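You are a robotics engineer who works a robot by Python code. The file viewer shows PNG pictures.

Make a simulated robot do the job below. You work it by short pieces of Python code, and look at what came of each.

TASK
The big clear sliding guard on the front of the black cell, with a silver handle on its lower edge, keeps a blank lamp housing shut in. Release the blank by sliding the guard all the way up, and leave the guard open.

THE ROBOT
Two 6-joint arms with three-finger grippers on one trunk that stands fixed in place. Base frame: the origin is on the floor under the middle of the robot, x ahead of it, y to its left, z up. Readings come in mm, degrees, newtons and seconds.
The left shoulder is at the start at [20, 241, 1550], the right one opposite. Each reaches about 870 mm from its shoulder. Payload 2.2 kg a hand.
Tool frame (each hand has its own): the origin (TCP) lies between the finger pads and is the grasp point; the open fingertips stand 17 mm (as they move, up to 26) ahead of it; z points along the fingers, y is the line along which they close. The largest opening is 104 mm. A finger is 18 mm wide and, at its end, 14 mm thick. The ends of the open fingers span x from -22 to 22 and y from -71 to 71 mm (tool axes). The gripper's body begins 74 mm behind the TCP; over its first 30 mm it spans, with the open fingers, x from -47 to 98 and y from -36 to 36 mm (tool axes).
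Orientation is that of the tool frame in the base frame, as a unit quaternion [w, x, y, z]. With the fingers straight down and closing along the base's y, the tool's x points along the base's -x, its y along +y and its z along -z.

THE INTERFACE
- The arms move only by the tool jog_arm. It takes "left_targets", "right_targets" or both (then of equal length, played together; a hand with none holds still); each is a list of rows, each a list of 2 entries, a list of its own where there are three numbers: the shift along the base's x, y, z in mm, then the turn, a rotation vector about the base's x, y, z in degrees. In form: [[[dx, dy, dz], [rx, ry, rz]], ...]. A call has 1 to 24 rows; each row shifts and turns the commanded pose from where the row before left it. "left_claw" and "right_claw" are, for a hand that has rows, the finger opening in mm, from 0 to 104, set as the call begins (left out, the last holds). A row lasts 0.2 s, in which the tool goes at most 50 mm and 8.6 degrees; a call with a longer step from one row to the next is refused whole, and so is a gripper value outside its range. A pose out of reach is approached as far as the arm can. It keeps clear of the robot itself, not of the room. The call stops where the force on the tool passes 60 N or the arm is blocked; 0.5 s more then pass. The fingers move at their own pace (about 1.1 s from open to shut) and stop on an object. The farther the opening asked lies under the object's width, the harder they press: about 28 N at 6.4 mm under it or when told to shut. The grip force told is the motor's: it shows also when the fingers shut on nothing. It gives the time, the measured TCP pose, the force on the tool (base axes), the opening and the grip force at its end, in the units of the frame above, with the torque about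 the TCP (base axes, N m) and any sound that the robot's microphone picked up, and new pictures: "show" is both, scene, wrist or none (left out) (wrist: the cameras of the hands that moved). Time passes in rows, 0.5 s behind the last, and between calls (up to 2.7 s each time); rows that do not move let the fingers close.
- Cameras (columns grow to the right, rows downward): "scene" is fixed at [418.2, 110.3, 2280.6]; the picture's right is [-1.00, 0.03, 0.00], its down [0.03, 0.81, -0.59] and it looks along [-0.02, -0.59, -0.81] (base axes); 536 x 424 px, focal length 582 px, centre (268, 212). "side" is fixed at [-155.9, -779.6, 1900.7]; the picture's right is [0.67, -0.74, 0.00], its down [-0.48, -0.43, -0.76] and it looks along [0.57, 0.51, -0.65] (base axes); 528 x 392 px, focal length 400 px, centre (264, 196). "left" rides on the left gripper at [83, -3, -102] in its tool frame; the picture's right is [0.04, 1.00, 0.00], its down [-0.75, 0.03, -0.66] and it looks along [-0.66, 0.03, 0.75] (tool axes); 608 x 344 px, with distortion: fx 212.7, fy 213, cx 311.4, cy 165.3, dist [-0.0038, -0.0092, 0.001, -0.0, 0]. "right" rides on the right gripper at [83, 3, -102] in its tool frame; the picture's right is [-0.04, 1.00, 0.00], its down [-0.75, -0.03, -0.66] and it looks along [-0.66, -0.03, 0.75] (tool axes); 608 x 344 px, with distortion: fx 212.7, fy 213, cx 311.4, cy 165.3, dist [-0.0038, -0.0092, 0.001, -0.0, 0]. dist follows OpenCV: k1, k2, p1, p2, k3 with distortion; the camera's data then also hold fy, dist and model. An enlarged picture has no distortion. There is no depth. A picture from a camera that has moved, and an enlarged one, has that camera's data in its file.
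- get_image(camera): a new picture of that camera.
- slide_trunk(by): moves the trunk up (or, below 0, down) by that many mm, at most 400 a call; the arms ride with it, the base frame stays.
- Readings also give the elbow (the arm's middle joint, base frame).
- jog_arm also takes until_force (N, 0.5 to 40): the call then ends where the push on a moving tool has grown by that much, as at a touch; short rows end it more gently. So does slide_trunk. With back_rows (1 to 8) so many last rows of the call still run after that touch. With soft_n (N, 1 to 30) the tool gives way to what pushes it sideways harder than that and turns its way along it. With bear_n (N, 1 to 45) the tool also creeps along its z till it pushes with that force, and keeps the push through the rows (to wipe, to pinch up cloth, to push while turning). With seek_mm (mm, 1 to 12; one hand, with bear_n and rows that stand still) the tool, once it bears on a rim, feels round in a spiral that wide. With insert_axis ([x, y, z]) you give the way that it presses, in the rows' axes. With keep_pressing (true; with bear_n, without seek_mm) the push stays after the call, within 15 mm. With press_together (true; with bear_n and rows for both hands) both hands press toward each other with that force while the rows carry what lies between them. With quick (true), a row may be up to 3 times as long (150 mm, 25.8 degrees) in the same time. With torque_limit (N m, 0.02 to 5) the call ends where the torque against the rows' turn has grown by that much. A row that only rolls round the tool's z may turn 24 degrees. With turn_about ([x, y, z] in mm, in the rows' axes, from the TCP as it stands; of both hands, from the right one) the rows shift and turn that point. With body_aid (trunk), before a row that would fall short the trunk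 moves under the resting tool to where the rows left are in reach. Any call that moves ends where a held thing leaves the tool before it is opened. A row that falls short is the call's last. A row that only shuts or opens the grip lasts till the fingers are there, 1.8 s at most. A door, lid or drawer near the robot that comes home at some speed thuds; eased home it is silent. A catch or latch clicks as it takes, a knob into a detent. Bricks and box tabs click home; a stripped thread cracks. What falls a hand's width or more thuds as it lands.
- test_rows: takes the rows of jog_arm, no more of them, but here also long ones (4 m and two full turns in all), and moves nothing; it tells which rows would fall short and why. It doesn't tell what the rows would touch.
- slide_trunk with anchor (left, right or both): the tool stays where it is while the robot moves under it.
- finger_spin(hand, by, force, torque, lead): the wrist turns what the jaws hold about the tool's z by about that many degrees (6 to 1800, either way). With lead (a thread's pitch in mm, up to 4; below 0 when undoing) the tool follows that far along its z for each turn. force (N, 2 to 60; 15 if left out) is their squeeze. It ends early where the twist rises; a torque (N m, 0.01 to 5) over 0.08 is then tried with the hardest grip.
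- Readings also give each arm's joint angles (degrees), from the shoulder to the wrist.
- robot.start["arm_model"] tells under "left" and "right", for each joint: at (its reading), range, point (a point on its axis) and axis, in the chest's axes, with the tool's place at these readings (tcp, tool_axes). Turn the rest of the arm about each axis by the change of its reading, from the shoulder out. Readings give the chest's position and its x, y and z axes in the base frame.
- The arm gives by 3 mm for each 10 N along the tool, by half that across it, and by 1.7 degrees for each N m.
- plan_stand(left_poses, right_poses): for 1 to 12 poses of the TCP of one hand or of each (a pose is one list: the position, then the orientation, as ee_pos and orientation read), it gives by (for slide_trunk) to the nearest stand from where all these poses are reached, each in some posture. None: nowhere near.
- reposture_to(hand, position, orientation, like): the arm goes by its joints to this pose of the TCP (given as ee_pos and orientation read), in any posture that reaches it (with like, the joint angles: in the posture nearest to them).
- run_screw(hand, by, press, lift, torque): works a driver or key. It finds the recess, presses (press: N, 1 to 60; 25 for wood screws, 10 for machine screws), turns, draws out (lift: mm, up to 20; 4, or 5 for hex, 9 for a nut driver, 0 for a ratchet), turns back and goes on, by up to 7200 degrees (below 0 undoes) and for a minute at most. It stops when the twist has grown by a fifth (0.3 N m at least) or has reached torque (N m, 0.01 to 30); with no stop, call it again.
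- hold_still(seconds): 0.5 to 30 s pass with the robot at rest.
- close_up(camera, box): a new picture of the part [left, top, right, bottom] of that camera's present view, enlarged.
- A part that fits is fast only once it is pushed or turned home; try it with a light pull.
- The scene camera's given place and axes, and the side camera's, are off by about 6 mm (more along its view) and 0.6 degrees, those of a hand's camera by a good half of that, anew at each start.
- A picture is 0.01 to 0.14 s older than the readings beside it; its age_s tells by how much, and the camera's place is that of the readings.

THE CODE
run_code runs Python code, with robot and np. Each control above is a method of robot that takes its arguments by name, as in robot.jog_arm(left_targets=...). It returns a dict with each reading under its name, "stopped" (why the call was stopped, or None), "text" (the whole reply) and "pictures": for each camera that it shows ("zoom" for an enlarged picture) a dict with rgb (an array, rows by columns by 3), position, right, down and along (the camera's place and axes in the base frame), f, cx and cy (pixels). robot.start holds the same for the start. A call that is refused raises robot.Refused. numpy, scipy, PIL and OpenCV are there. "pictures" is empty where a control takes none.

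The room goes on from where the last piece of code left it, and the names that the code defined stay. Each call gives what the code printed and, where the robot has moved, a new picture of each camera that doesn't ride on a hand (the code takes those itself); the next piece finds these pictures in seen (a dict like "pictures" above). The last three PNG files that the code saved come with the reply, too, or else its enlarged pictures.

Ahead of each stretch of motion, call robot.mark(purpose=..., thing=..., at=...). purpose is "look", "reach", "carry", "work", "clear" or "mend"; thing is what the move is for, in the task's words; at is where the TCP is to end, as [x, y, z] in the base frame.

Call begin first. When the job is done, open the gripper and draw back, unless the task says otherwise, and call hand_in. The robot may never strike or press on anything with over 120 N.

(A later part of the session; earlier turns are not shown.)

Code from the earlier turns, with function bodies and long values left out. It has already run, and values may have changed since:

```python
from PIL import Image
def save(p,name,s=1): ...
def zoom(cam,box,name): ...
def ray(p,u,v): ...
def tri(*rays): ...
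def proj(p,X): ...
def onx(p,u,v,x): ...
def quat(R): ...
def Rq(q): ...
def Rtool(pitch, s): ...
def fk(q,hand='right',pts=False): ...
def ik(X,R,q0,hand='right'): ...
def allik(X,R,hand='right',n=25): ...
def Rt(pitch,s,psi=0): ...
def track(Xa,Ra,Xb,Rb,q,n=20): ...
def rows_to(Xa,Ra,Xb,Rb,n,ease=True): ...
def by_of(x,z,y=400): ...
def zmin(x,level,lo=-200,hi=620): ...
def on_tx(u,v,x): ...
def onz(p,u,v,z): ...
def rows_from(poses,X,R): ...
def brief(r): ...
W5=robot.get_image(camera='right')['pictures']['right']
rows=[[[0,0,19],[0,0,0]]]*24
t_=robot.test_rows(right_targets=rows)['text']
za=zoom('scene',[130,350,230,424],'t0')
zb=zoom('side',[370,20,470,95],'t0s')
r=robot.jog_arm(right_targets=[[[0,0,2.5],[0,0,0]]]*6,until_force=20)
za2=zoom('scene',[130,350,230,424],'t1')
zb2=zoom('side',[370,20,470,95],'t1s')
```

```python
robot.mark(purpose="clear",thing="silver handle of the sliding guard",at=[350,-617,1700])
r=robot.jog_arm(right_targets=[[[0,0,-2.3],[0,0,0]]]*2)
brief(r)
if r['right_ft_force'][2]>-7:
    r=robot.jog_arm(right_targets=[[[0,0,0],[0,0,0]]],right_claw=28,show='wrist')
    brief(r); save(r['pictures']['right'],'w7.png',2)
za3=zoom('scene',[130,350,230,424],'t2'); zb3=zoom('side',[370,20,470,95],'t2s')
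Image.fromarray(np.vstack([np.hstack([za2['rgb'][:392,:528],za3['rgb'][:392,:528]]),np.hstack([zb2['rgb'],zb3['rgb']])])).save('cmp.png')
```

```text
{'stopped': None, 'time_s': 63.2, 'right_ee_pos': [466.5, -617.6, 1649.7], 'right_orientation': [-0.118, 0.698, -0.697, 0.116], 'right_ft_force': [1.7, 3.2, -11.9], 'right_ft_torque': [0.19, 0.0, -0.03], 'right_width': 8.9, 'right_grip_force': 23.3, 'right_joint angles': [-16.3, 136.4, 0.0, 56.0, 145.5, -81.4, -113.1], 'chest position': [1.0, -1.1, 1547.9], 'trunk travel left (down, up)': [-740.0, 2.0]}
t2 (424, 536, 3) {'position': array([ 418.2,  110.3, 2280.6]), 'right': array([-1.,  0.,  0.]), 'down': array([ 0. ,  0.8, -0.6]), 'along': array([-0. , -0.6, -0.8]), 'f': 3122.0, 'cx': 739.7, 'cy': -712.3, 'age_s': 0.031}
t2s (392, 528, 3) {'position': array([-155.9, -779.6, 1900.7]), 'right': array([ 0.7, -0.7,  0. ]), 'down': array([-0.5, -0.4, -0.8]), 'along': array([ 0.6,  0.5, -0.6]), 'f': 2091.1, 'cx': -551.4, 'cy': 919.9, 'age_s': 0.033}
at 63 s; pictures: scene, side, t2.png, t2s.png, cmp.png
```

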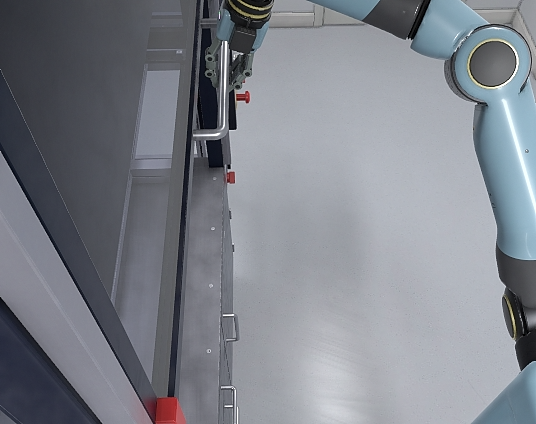

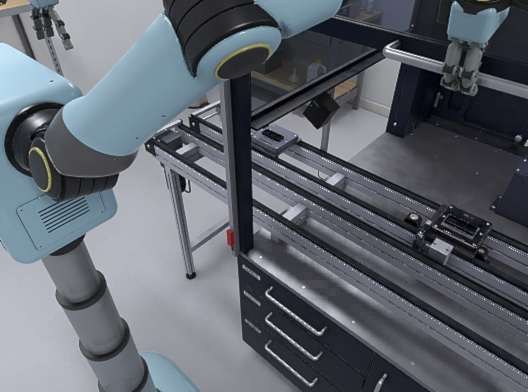

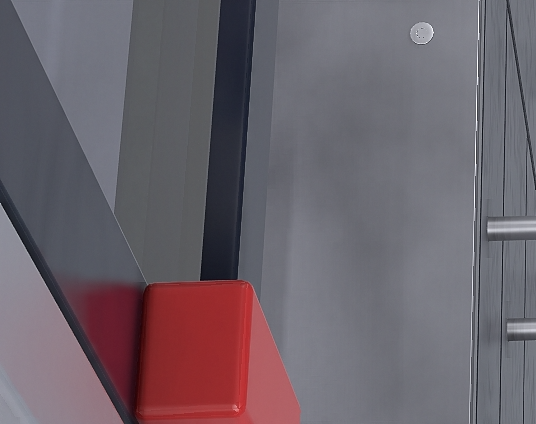

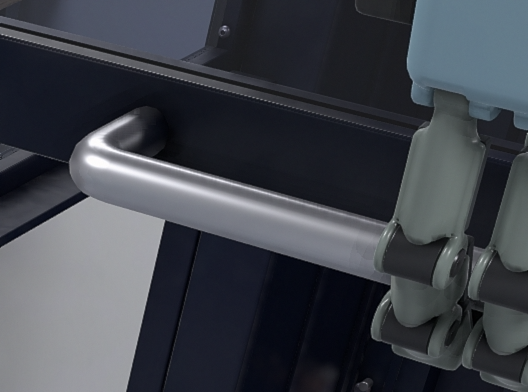

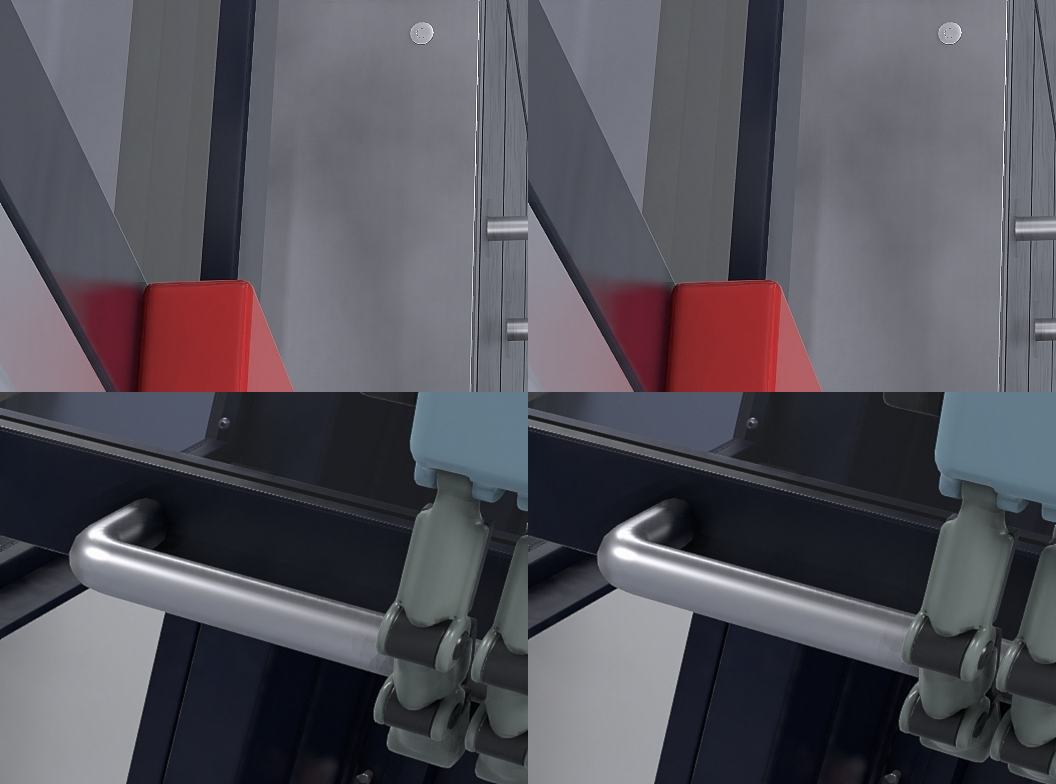

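```python
r=robot.jog_arm(right_targets=[[[0,0,-2.5],[0,0,0]]]*2)
brief(r)
if r['right_ft_force'][2]>-7:
    r=robot.jog_arm(right_targets=[[[0,0,0],[0,0,0]]],right_claw=28,show='wrist')
    brief(r); save(r['pictures']['right'],'w7.png',2)
za3=robot.close_up(camera='scene',box=[130,350,230,424])['pictures']['zoom']; zb3=robot.close_up(camera='side',box=[370,20,470,95])['pictures']['zoom']
Image.fromarray(np.vstack([np.hstack([za2['rgb'][:392,:528],za3['rgb'][:392,:528]]),np.hstack([zb2['rgb'],zb3['rgb']])])).save('cmp.png')
```

```text
{'stopped': None, 'time_s': 63.7, 'right_ee_pos': [466.7, -617.6, 1649.2], 'right_orientation': [0.118, -0.697, 0.697, -0.121], 'right_ft_force': [4.3, 0.6, -0.7], 'right_ft_torque': [0.06, -0.02, -0.11], 'right_width': 9.5, 'right_grip_force': 24.1, 'right_joint angles': [-15.8, 136.2, 0.0, 56.8, 144.8, -80.6, -112.6], 'chest position': [0.8, -0.6, 1548.1], 'trunk travel left (down, up)': [-740.0, 2.0]}
{'stopped': None, 'time_s': 65.9, 'right_ee_pos': [466.8, -616.5, 1649.7], 'right_orientation': [0.118, -0.697, 0.697, -0.121], 'right_ft_force': [0.2, 0.2, -0.2], 'right_ft_torque': [0.03, -0.02, -0.01], 'right_width': 27.6, 'right_grip_force': 0.0, 'right_joint angles': [-16.1, 136.5, 0.0, 56.5, 145.1, -80.7, -112.6], 'chest position': [0.4, 0.4, 1547.4], 'trunk travel left (down, up)': [-740.0, 2.0]}
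at 66 s; pictures: scene, side, w7.png, cmp.png
```

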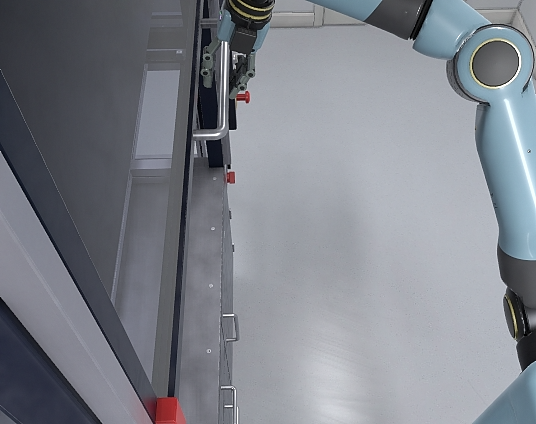

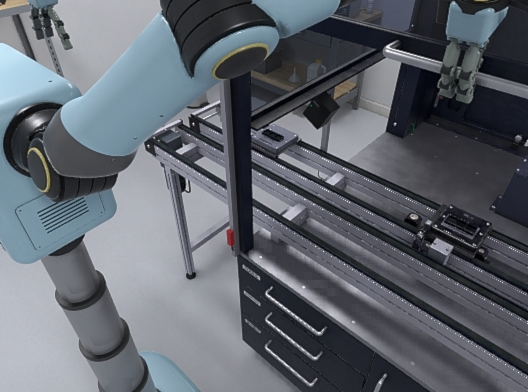

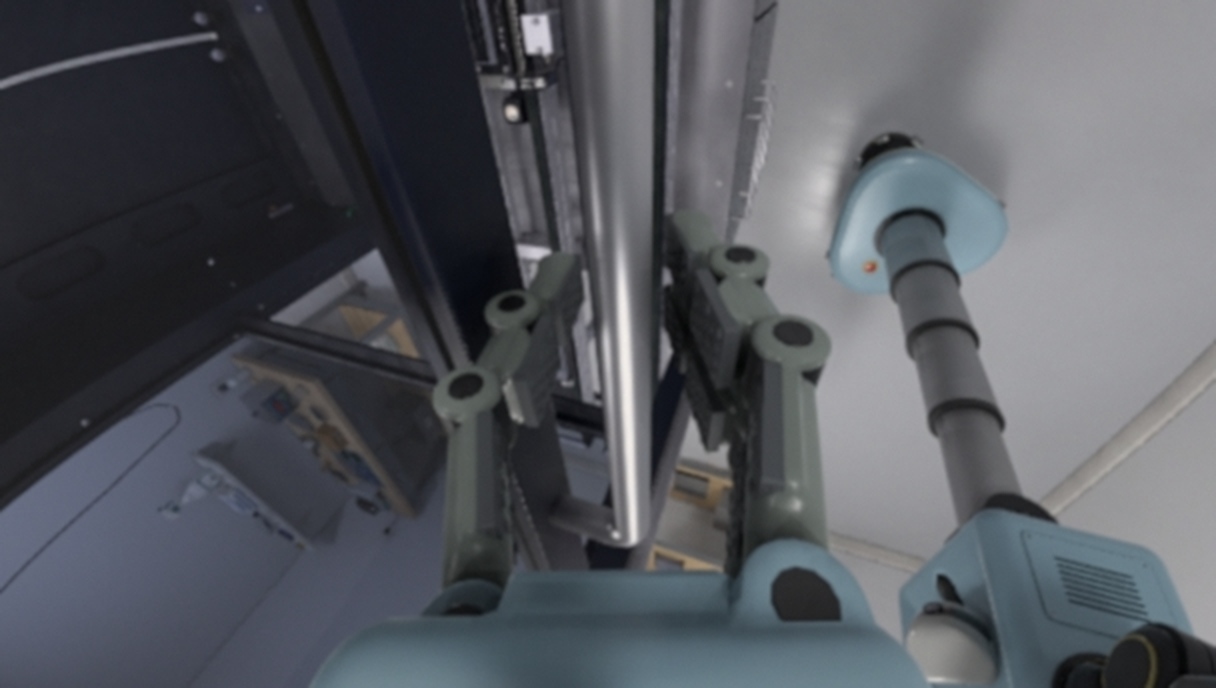

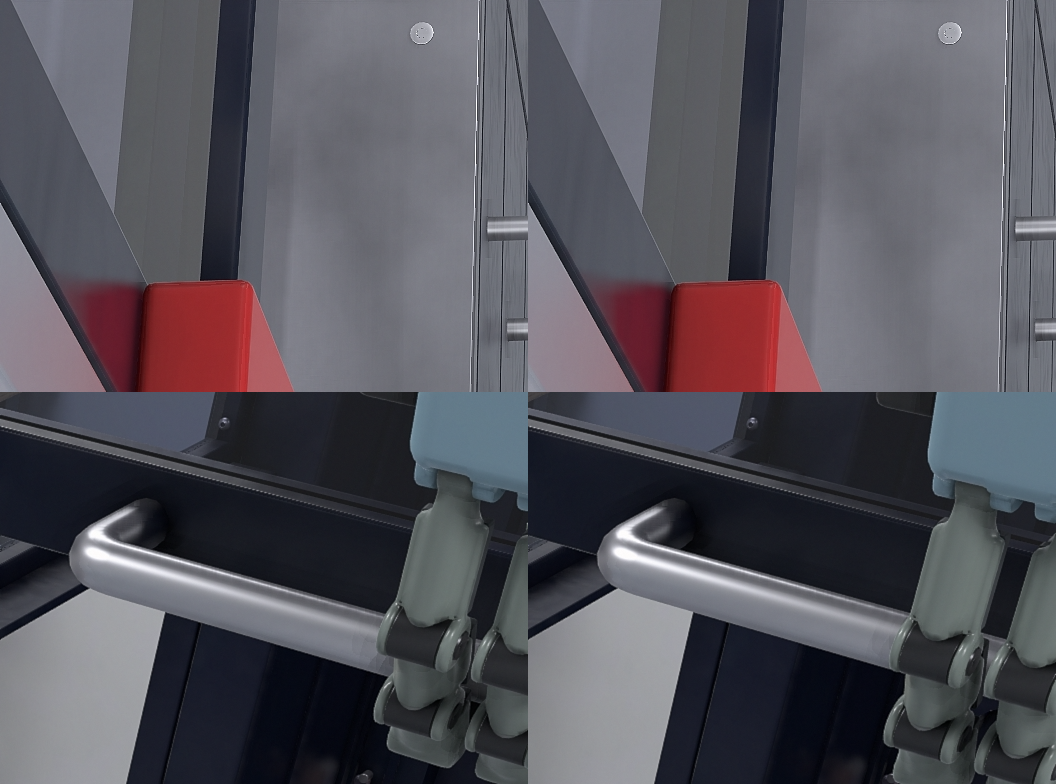

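```python
Rc=Rq(r['right_orientation']); zc=Rc[:,2]; Z3=[0,0,0]
rows1=[[(-zc*s).tolist(),Z3] for s in (8,14,15,12)]+[[[-10,0,6],Z3],[[-18,0,2],Z3],[[-20,0,0],Z3]]
rows2=[[[-s,0,0],Z3] for s in (14,16,14,10,5)]
t_=robot.test_rows(right_targets=rows1+rows2)['text']; print(t_)
if t_.startswith('every row'):
    robot.mark(purpose="clear",thing="silver handle of the sliding guard",at=[344,-617,1704])
    r=robot.jog_arm(right_targets=rows1); brief(r)
    if r['stopped'] is None:
        r=robot.jog_arm(right_targets=rows2,right_claw=104,show='wrist'); brief(r)
        save(r['pictures']['right'],'w8.png',2)
za4=robot.close_up(camera='scene',box=[130,350,230,424])['pictures']['zoom']; zb4=robot.close_up(camera='side',box=[370,20,470,95])['pictures']['zoom']
Image.fromarray(np.vstack([np.hstack([za2['rgb'][:392,:528],za4['rgb'][:392,:528]]),np.hstack([zb2['rgb'],zb4['rgb']])])).save('cmp.png')
```

```text
every row is in reach
{'stopped': None, 'time_s': 67.8, 'right_ee_pos': [400.1, -617.8, 1695.9], 'right_orientation': [-0.117, 0.699, -0.695, 0.119], 'right_ft_force': [0.1, 0.2, 0.6], 'right_ft_torque': [-0.02, -0.01, -0.01], 'right_width': 27.6, 'right_grip_force': 0.0, 'right_joint angles': [-3.0, 134.2, 0.0, 60.9, 138.3, -89.0, -110.8], 'chest position': [-1.8, -1.3, 1548.4], 'trunk travel left (down, up)': [-740.0, 2.0]}
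{'stopped': None, 'time_s': 69.2, 'right_ee_pos': [341.4, -616.1, 1698.0], 'right_orientation': [-0.117, 0.699, -0.695, 0.121], 'right_ft_force': [0.6, -0.1, -0.2], 'right_ft_torque': [-0.02, -0.05, -0.01], 'right_width': 104.1, 'right_grip_force': 0.1, 'right_joint angles': [12.5, 127.5, 0.0, 71.5, 127.5, -94.4, -105.0], 'chest position': [-0.5, -0.2, 1547.5], 'trunk travel left (down, up)': [-740.0, 2.0]}
at 69 s; pictures: scene, side, w8.png, cmp.png
```

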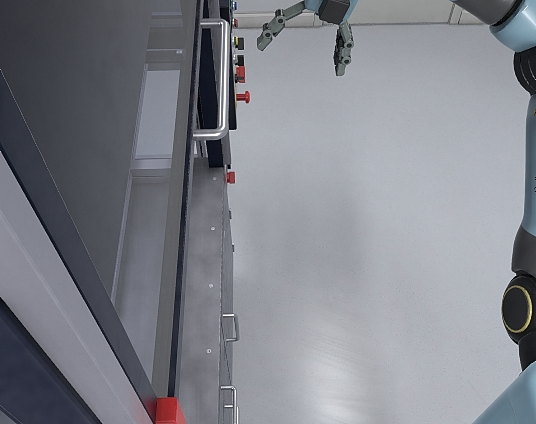

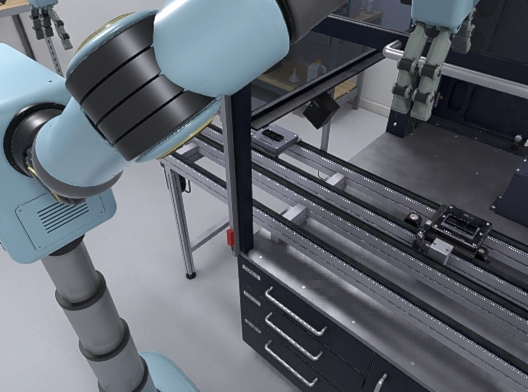

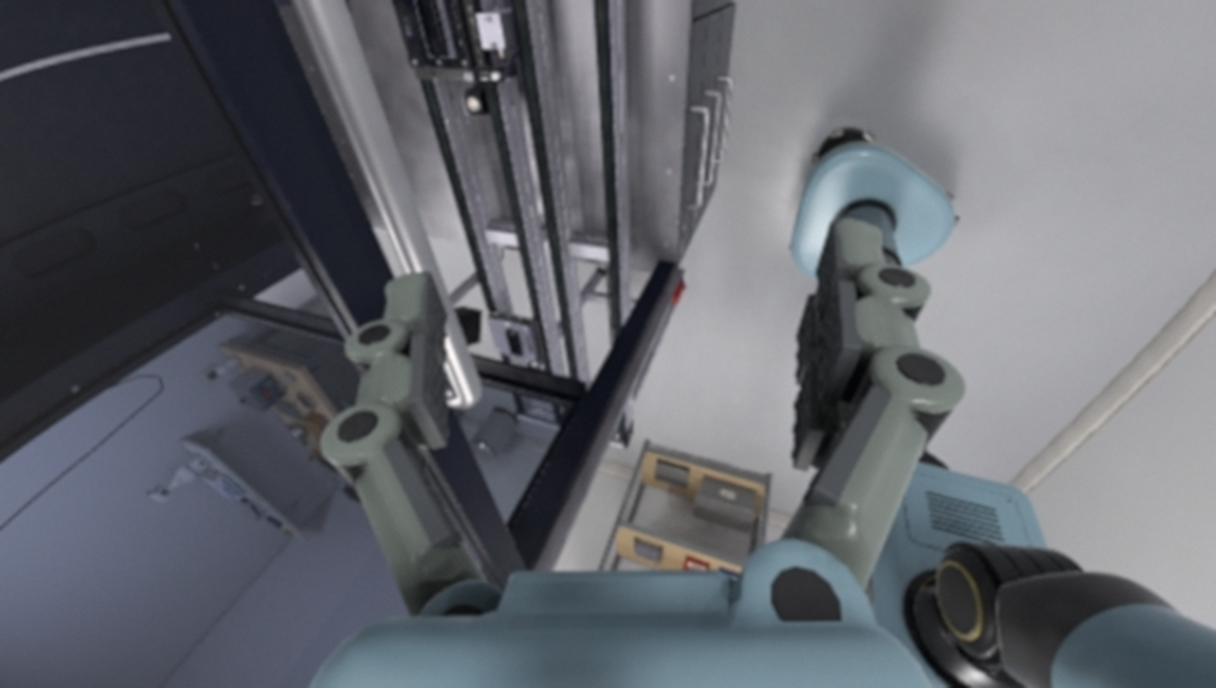

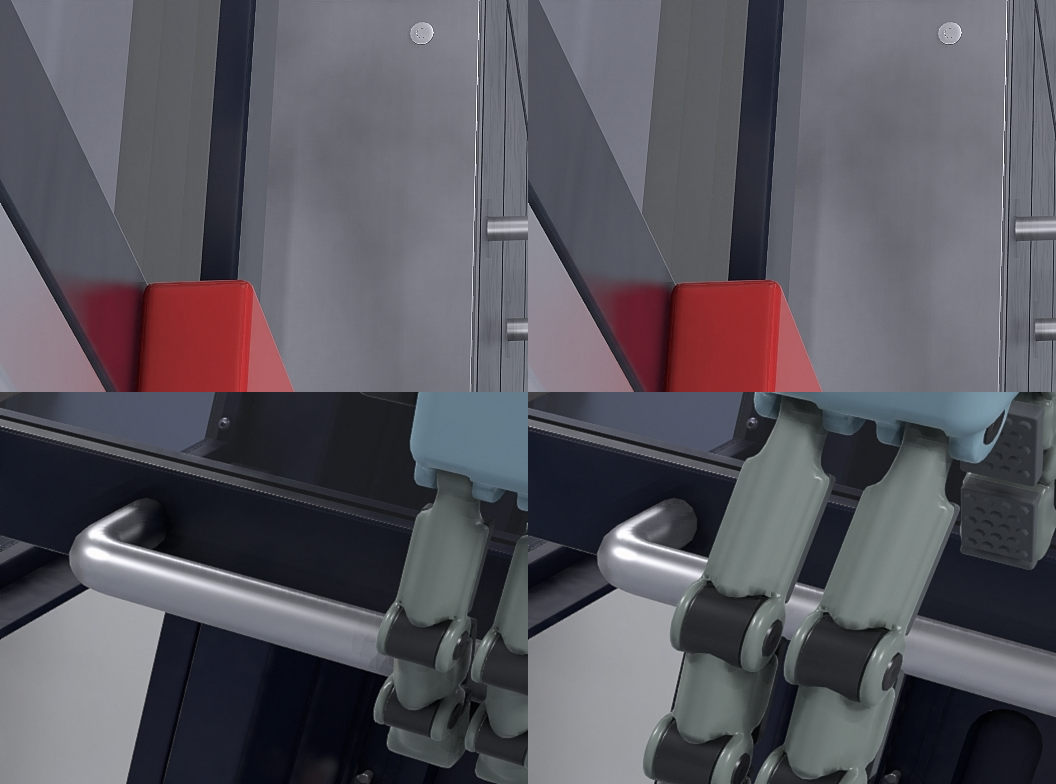

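Request:
hand_in()

```text
Handed in.
```

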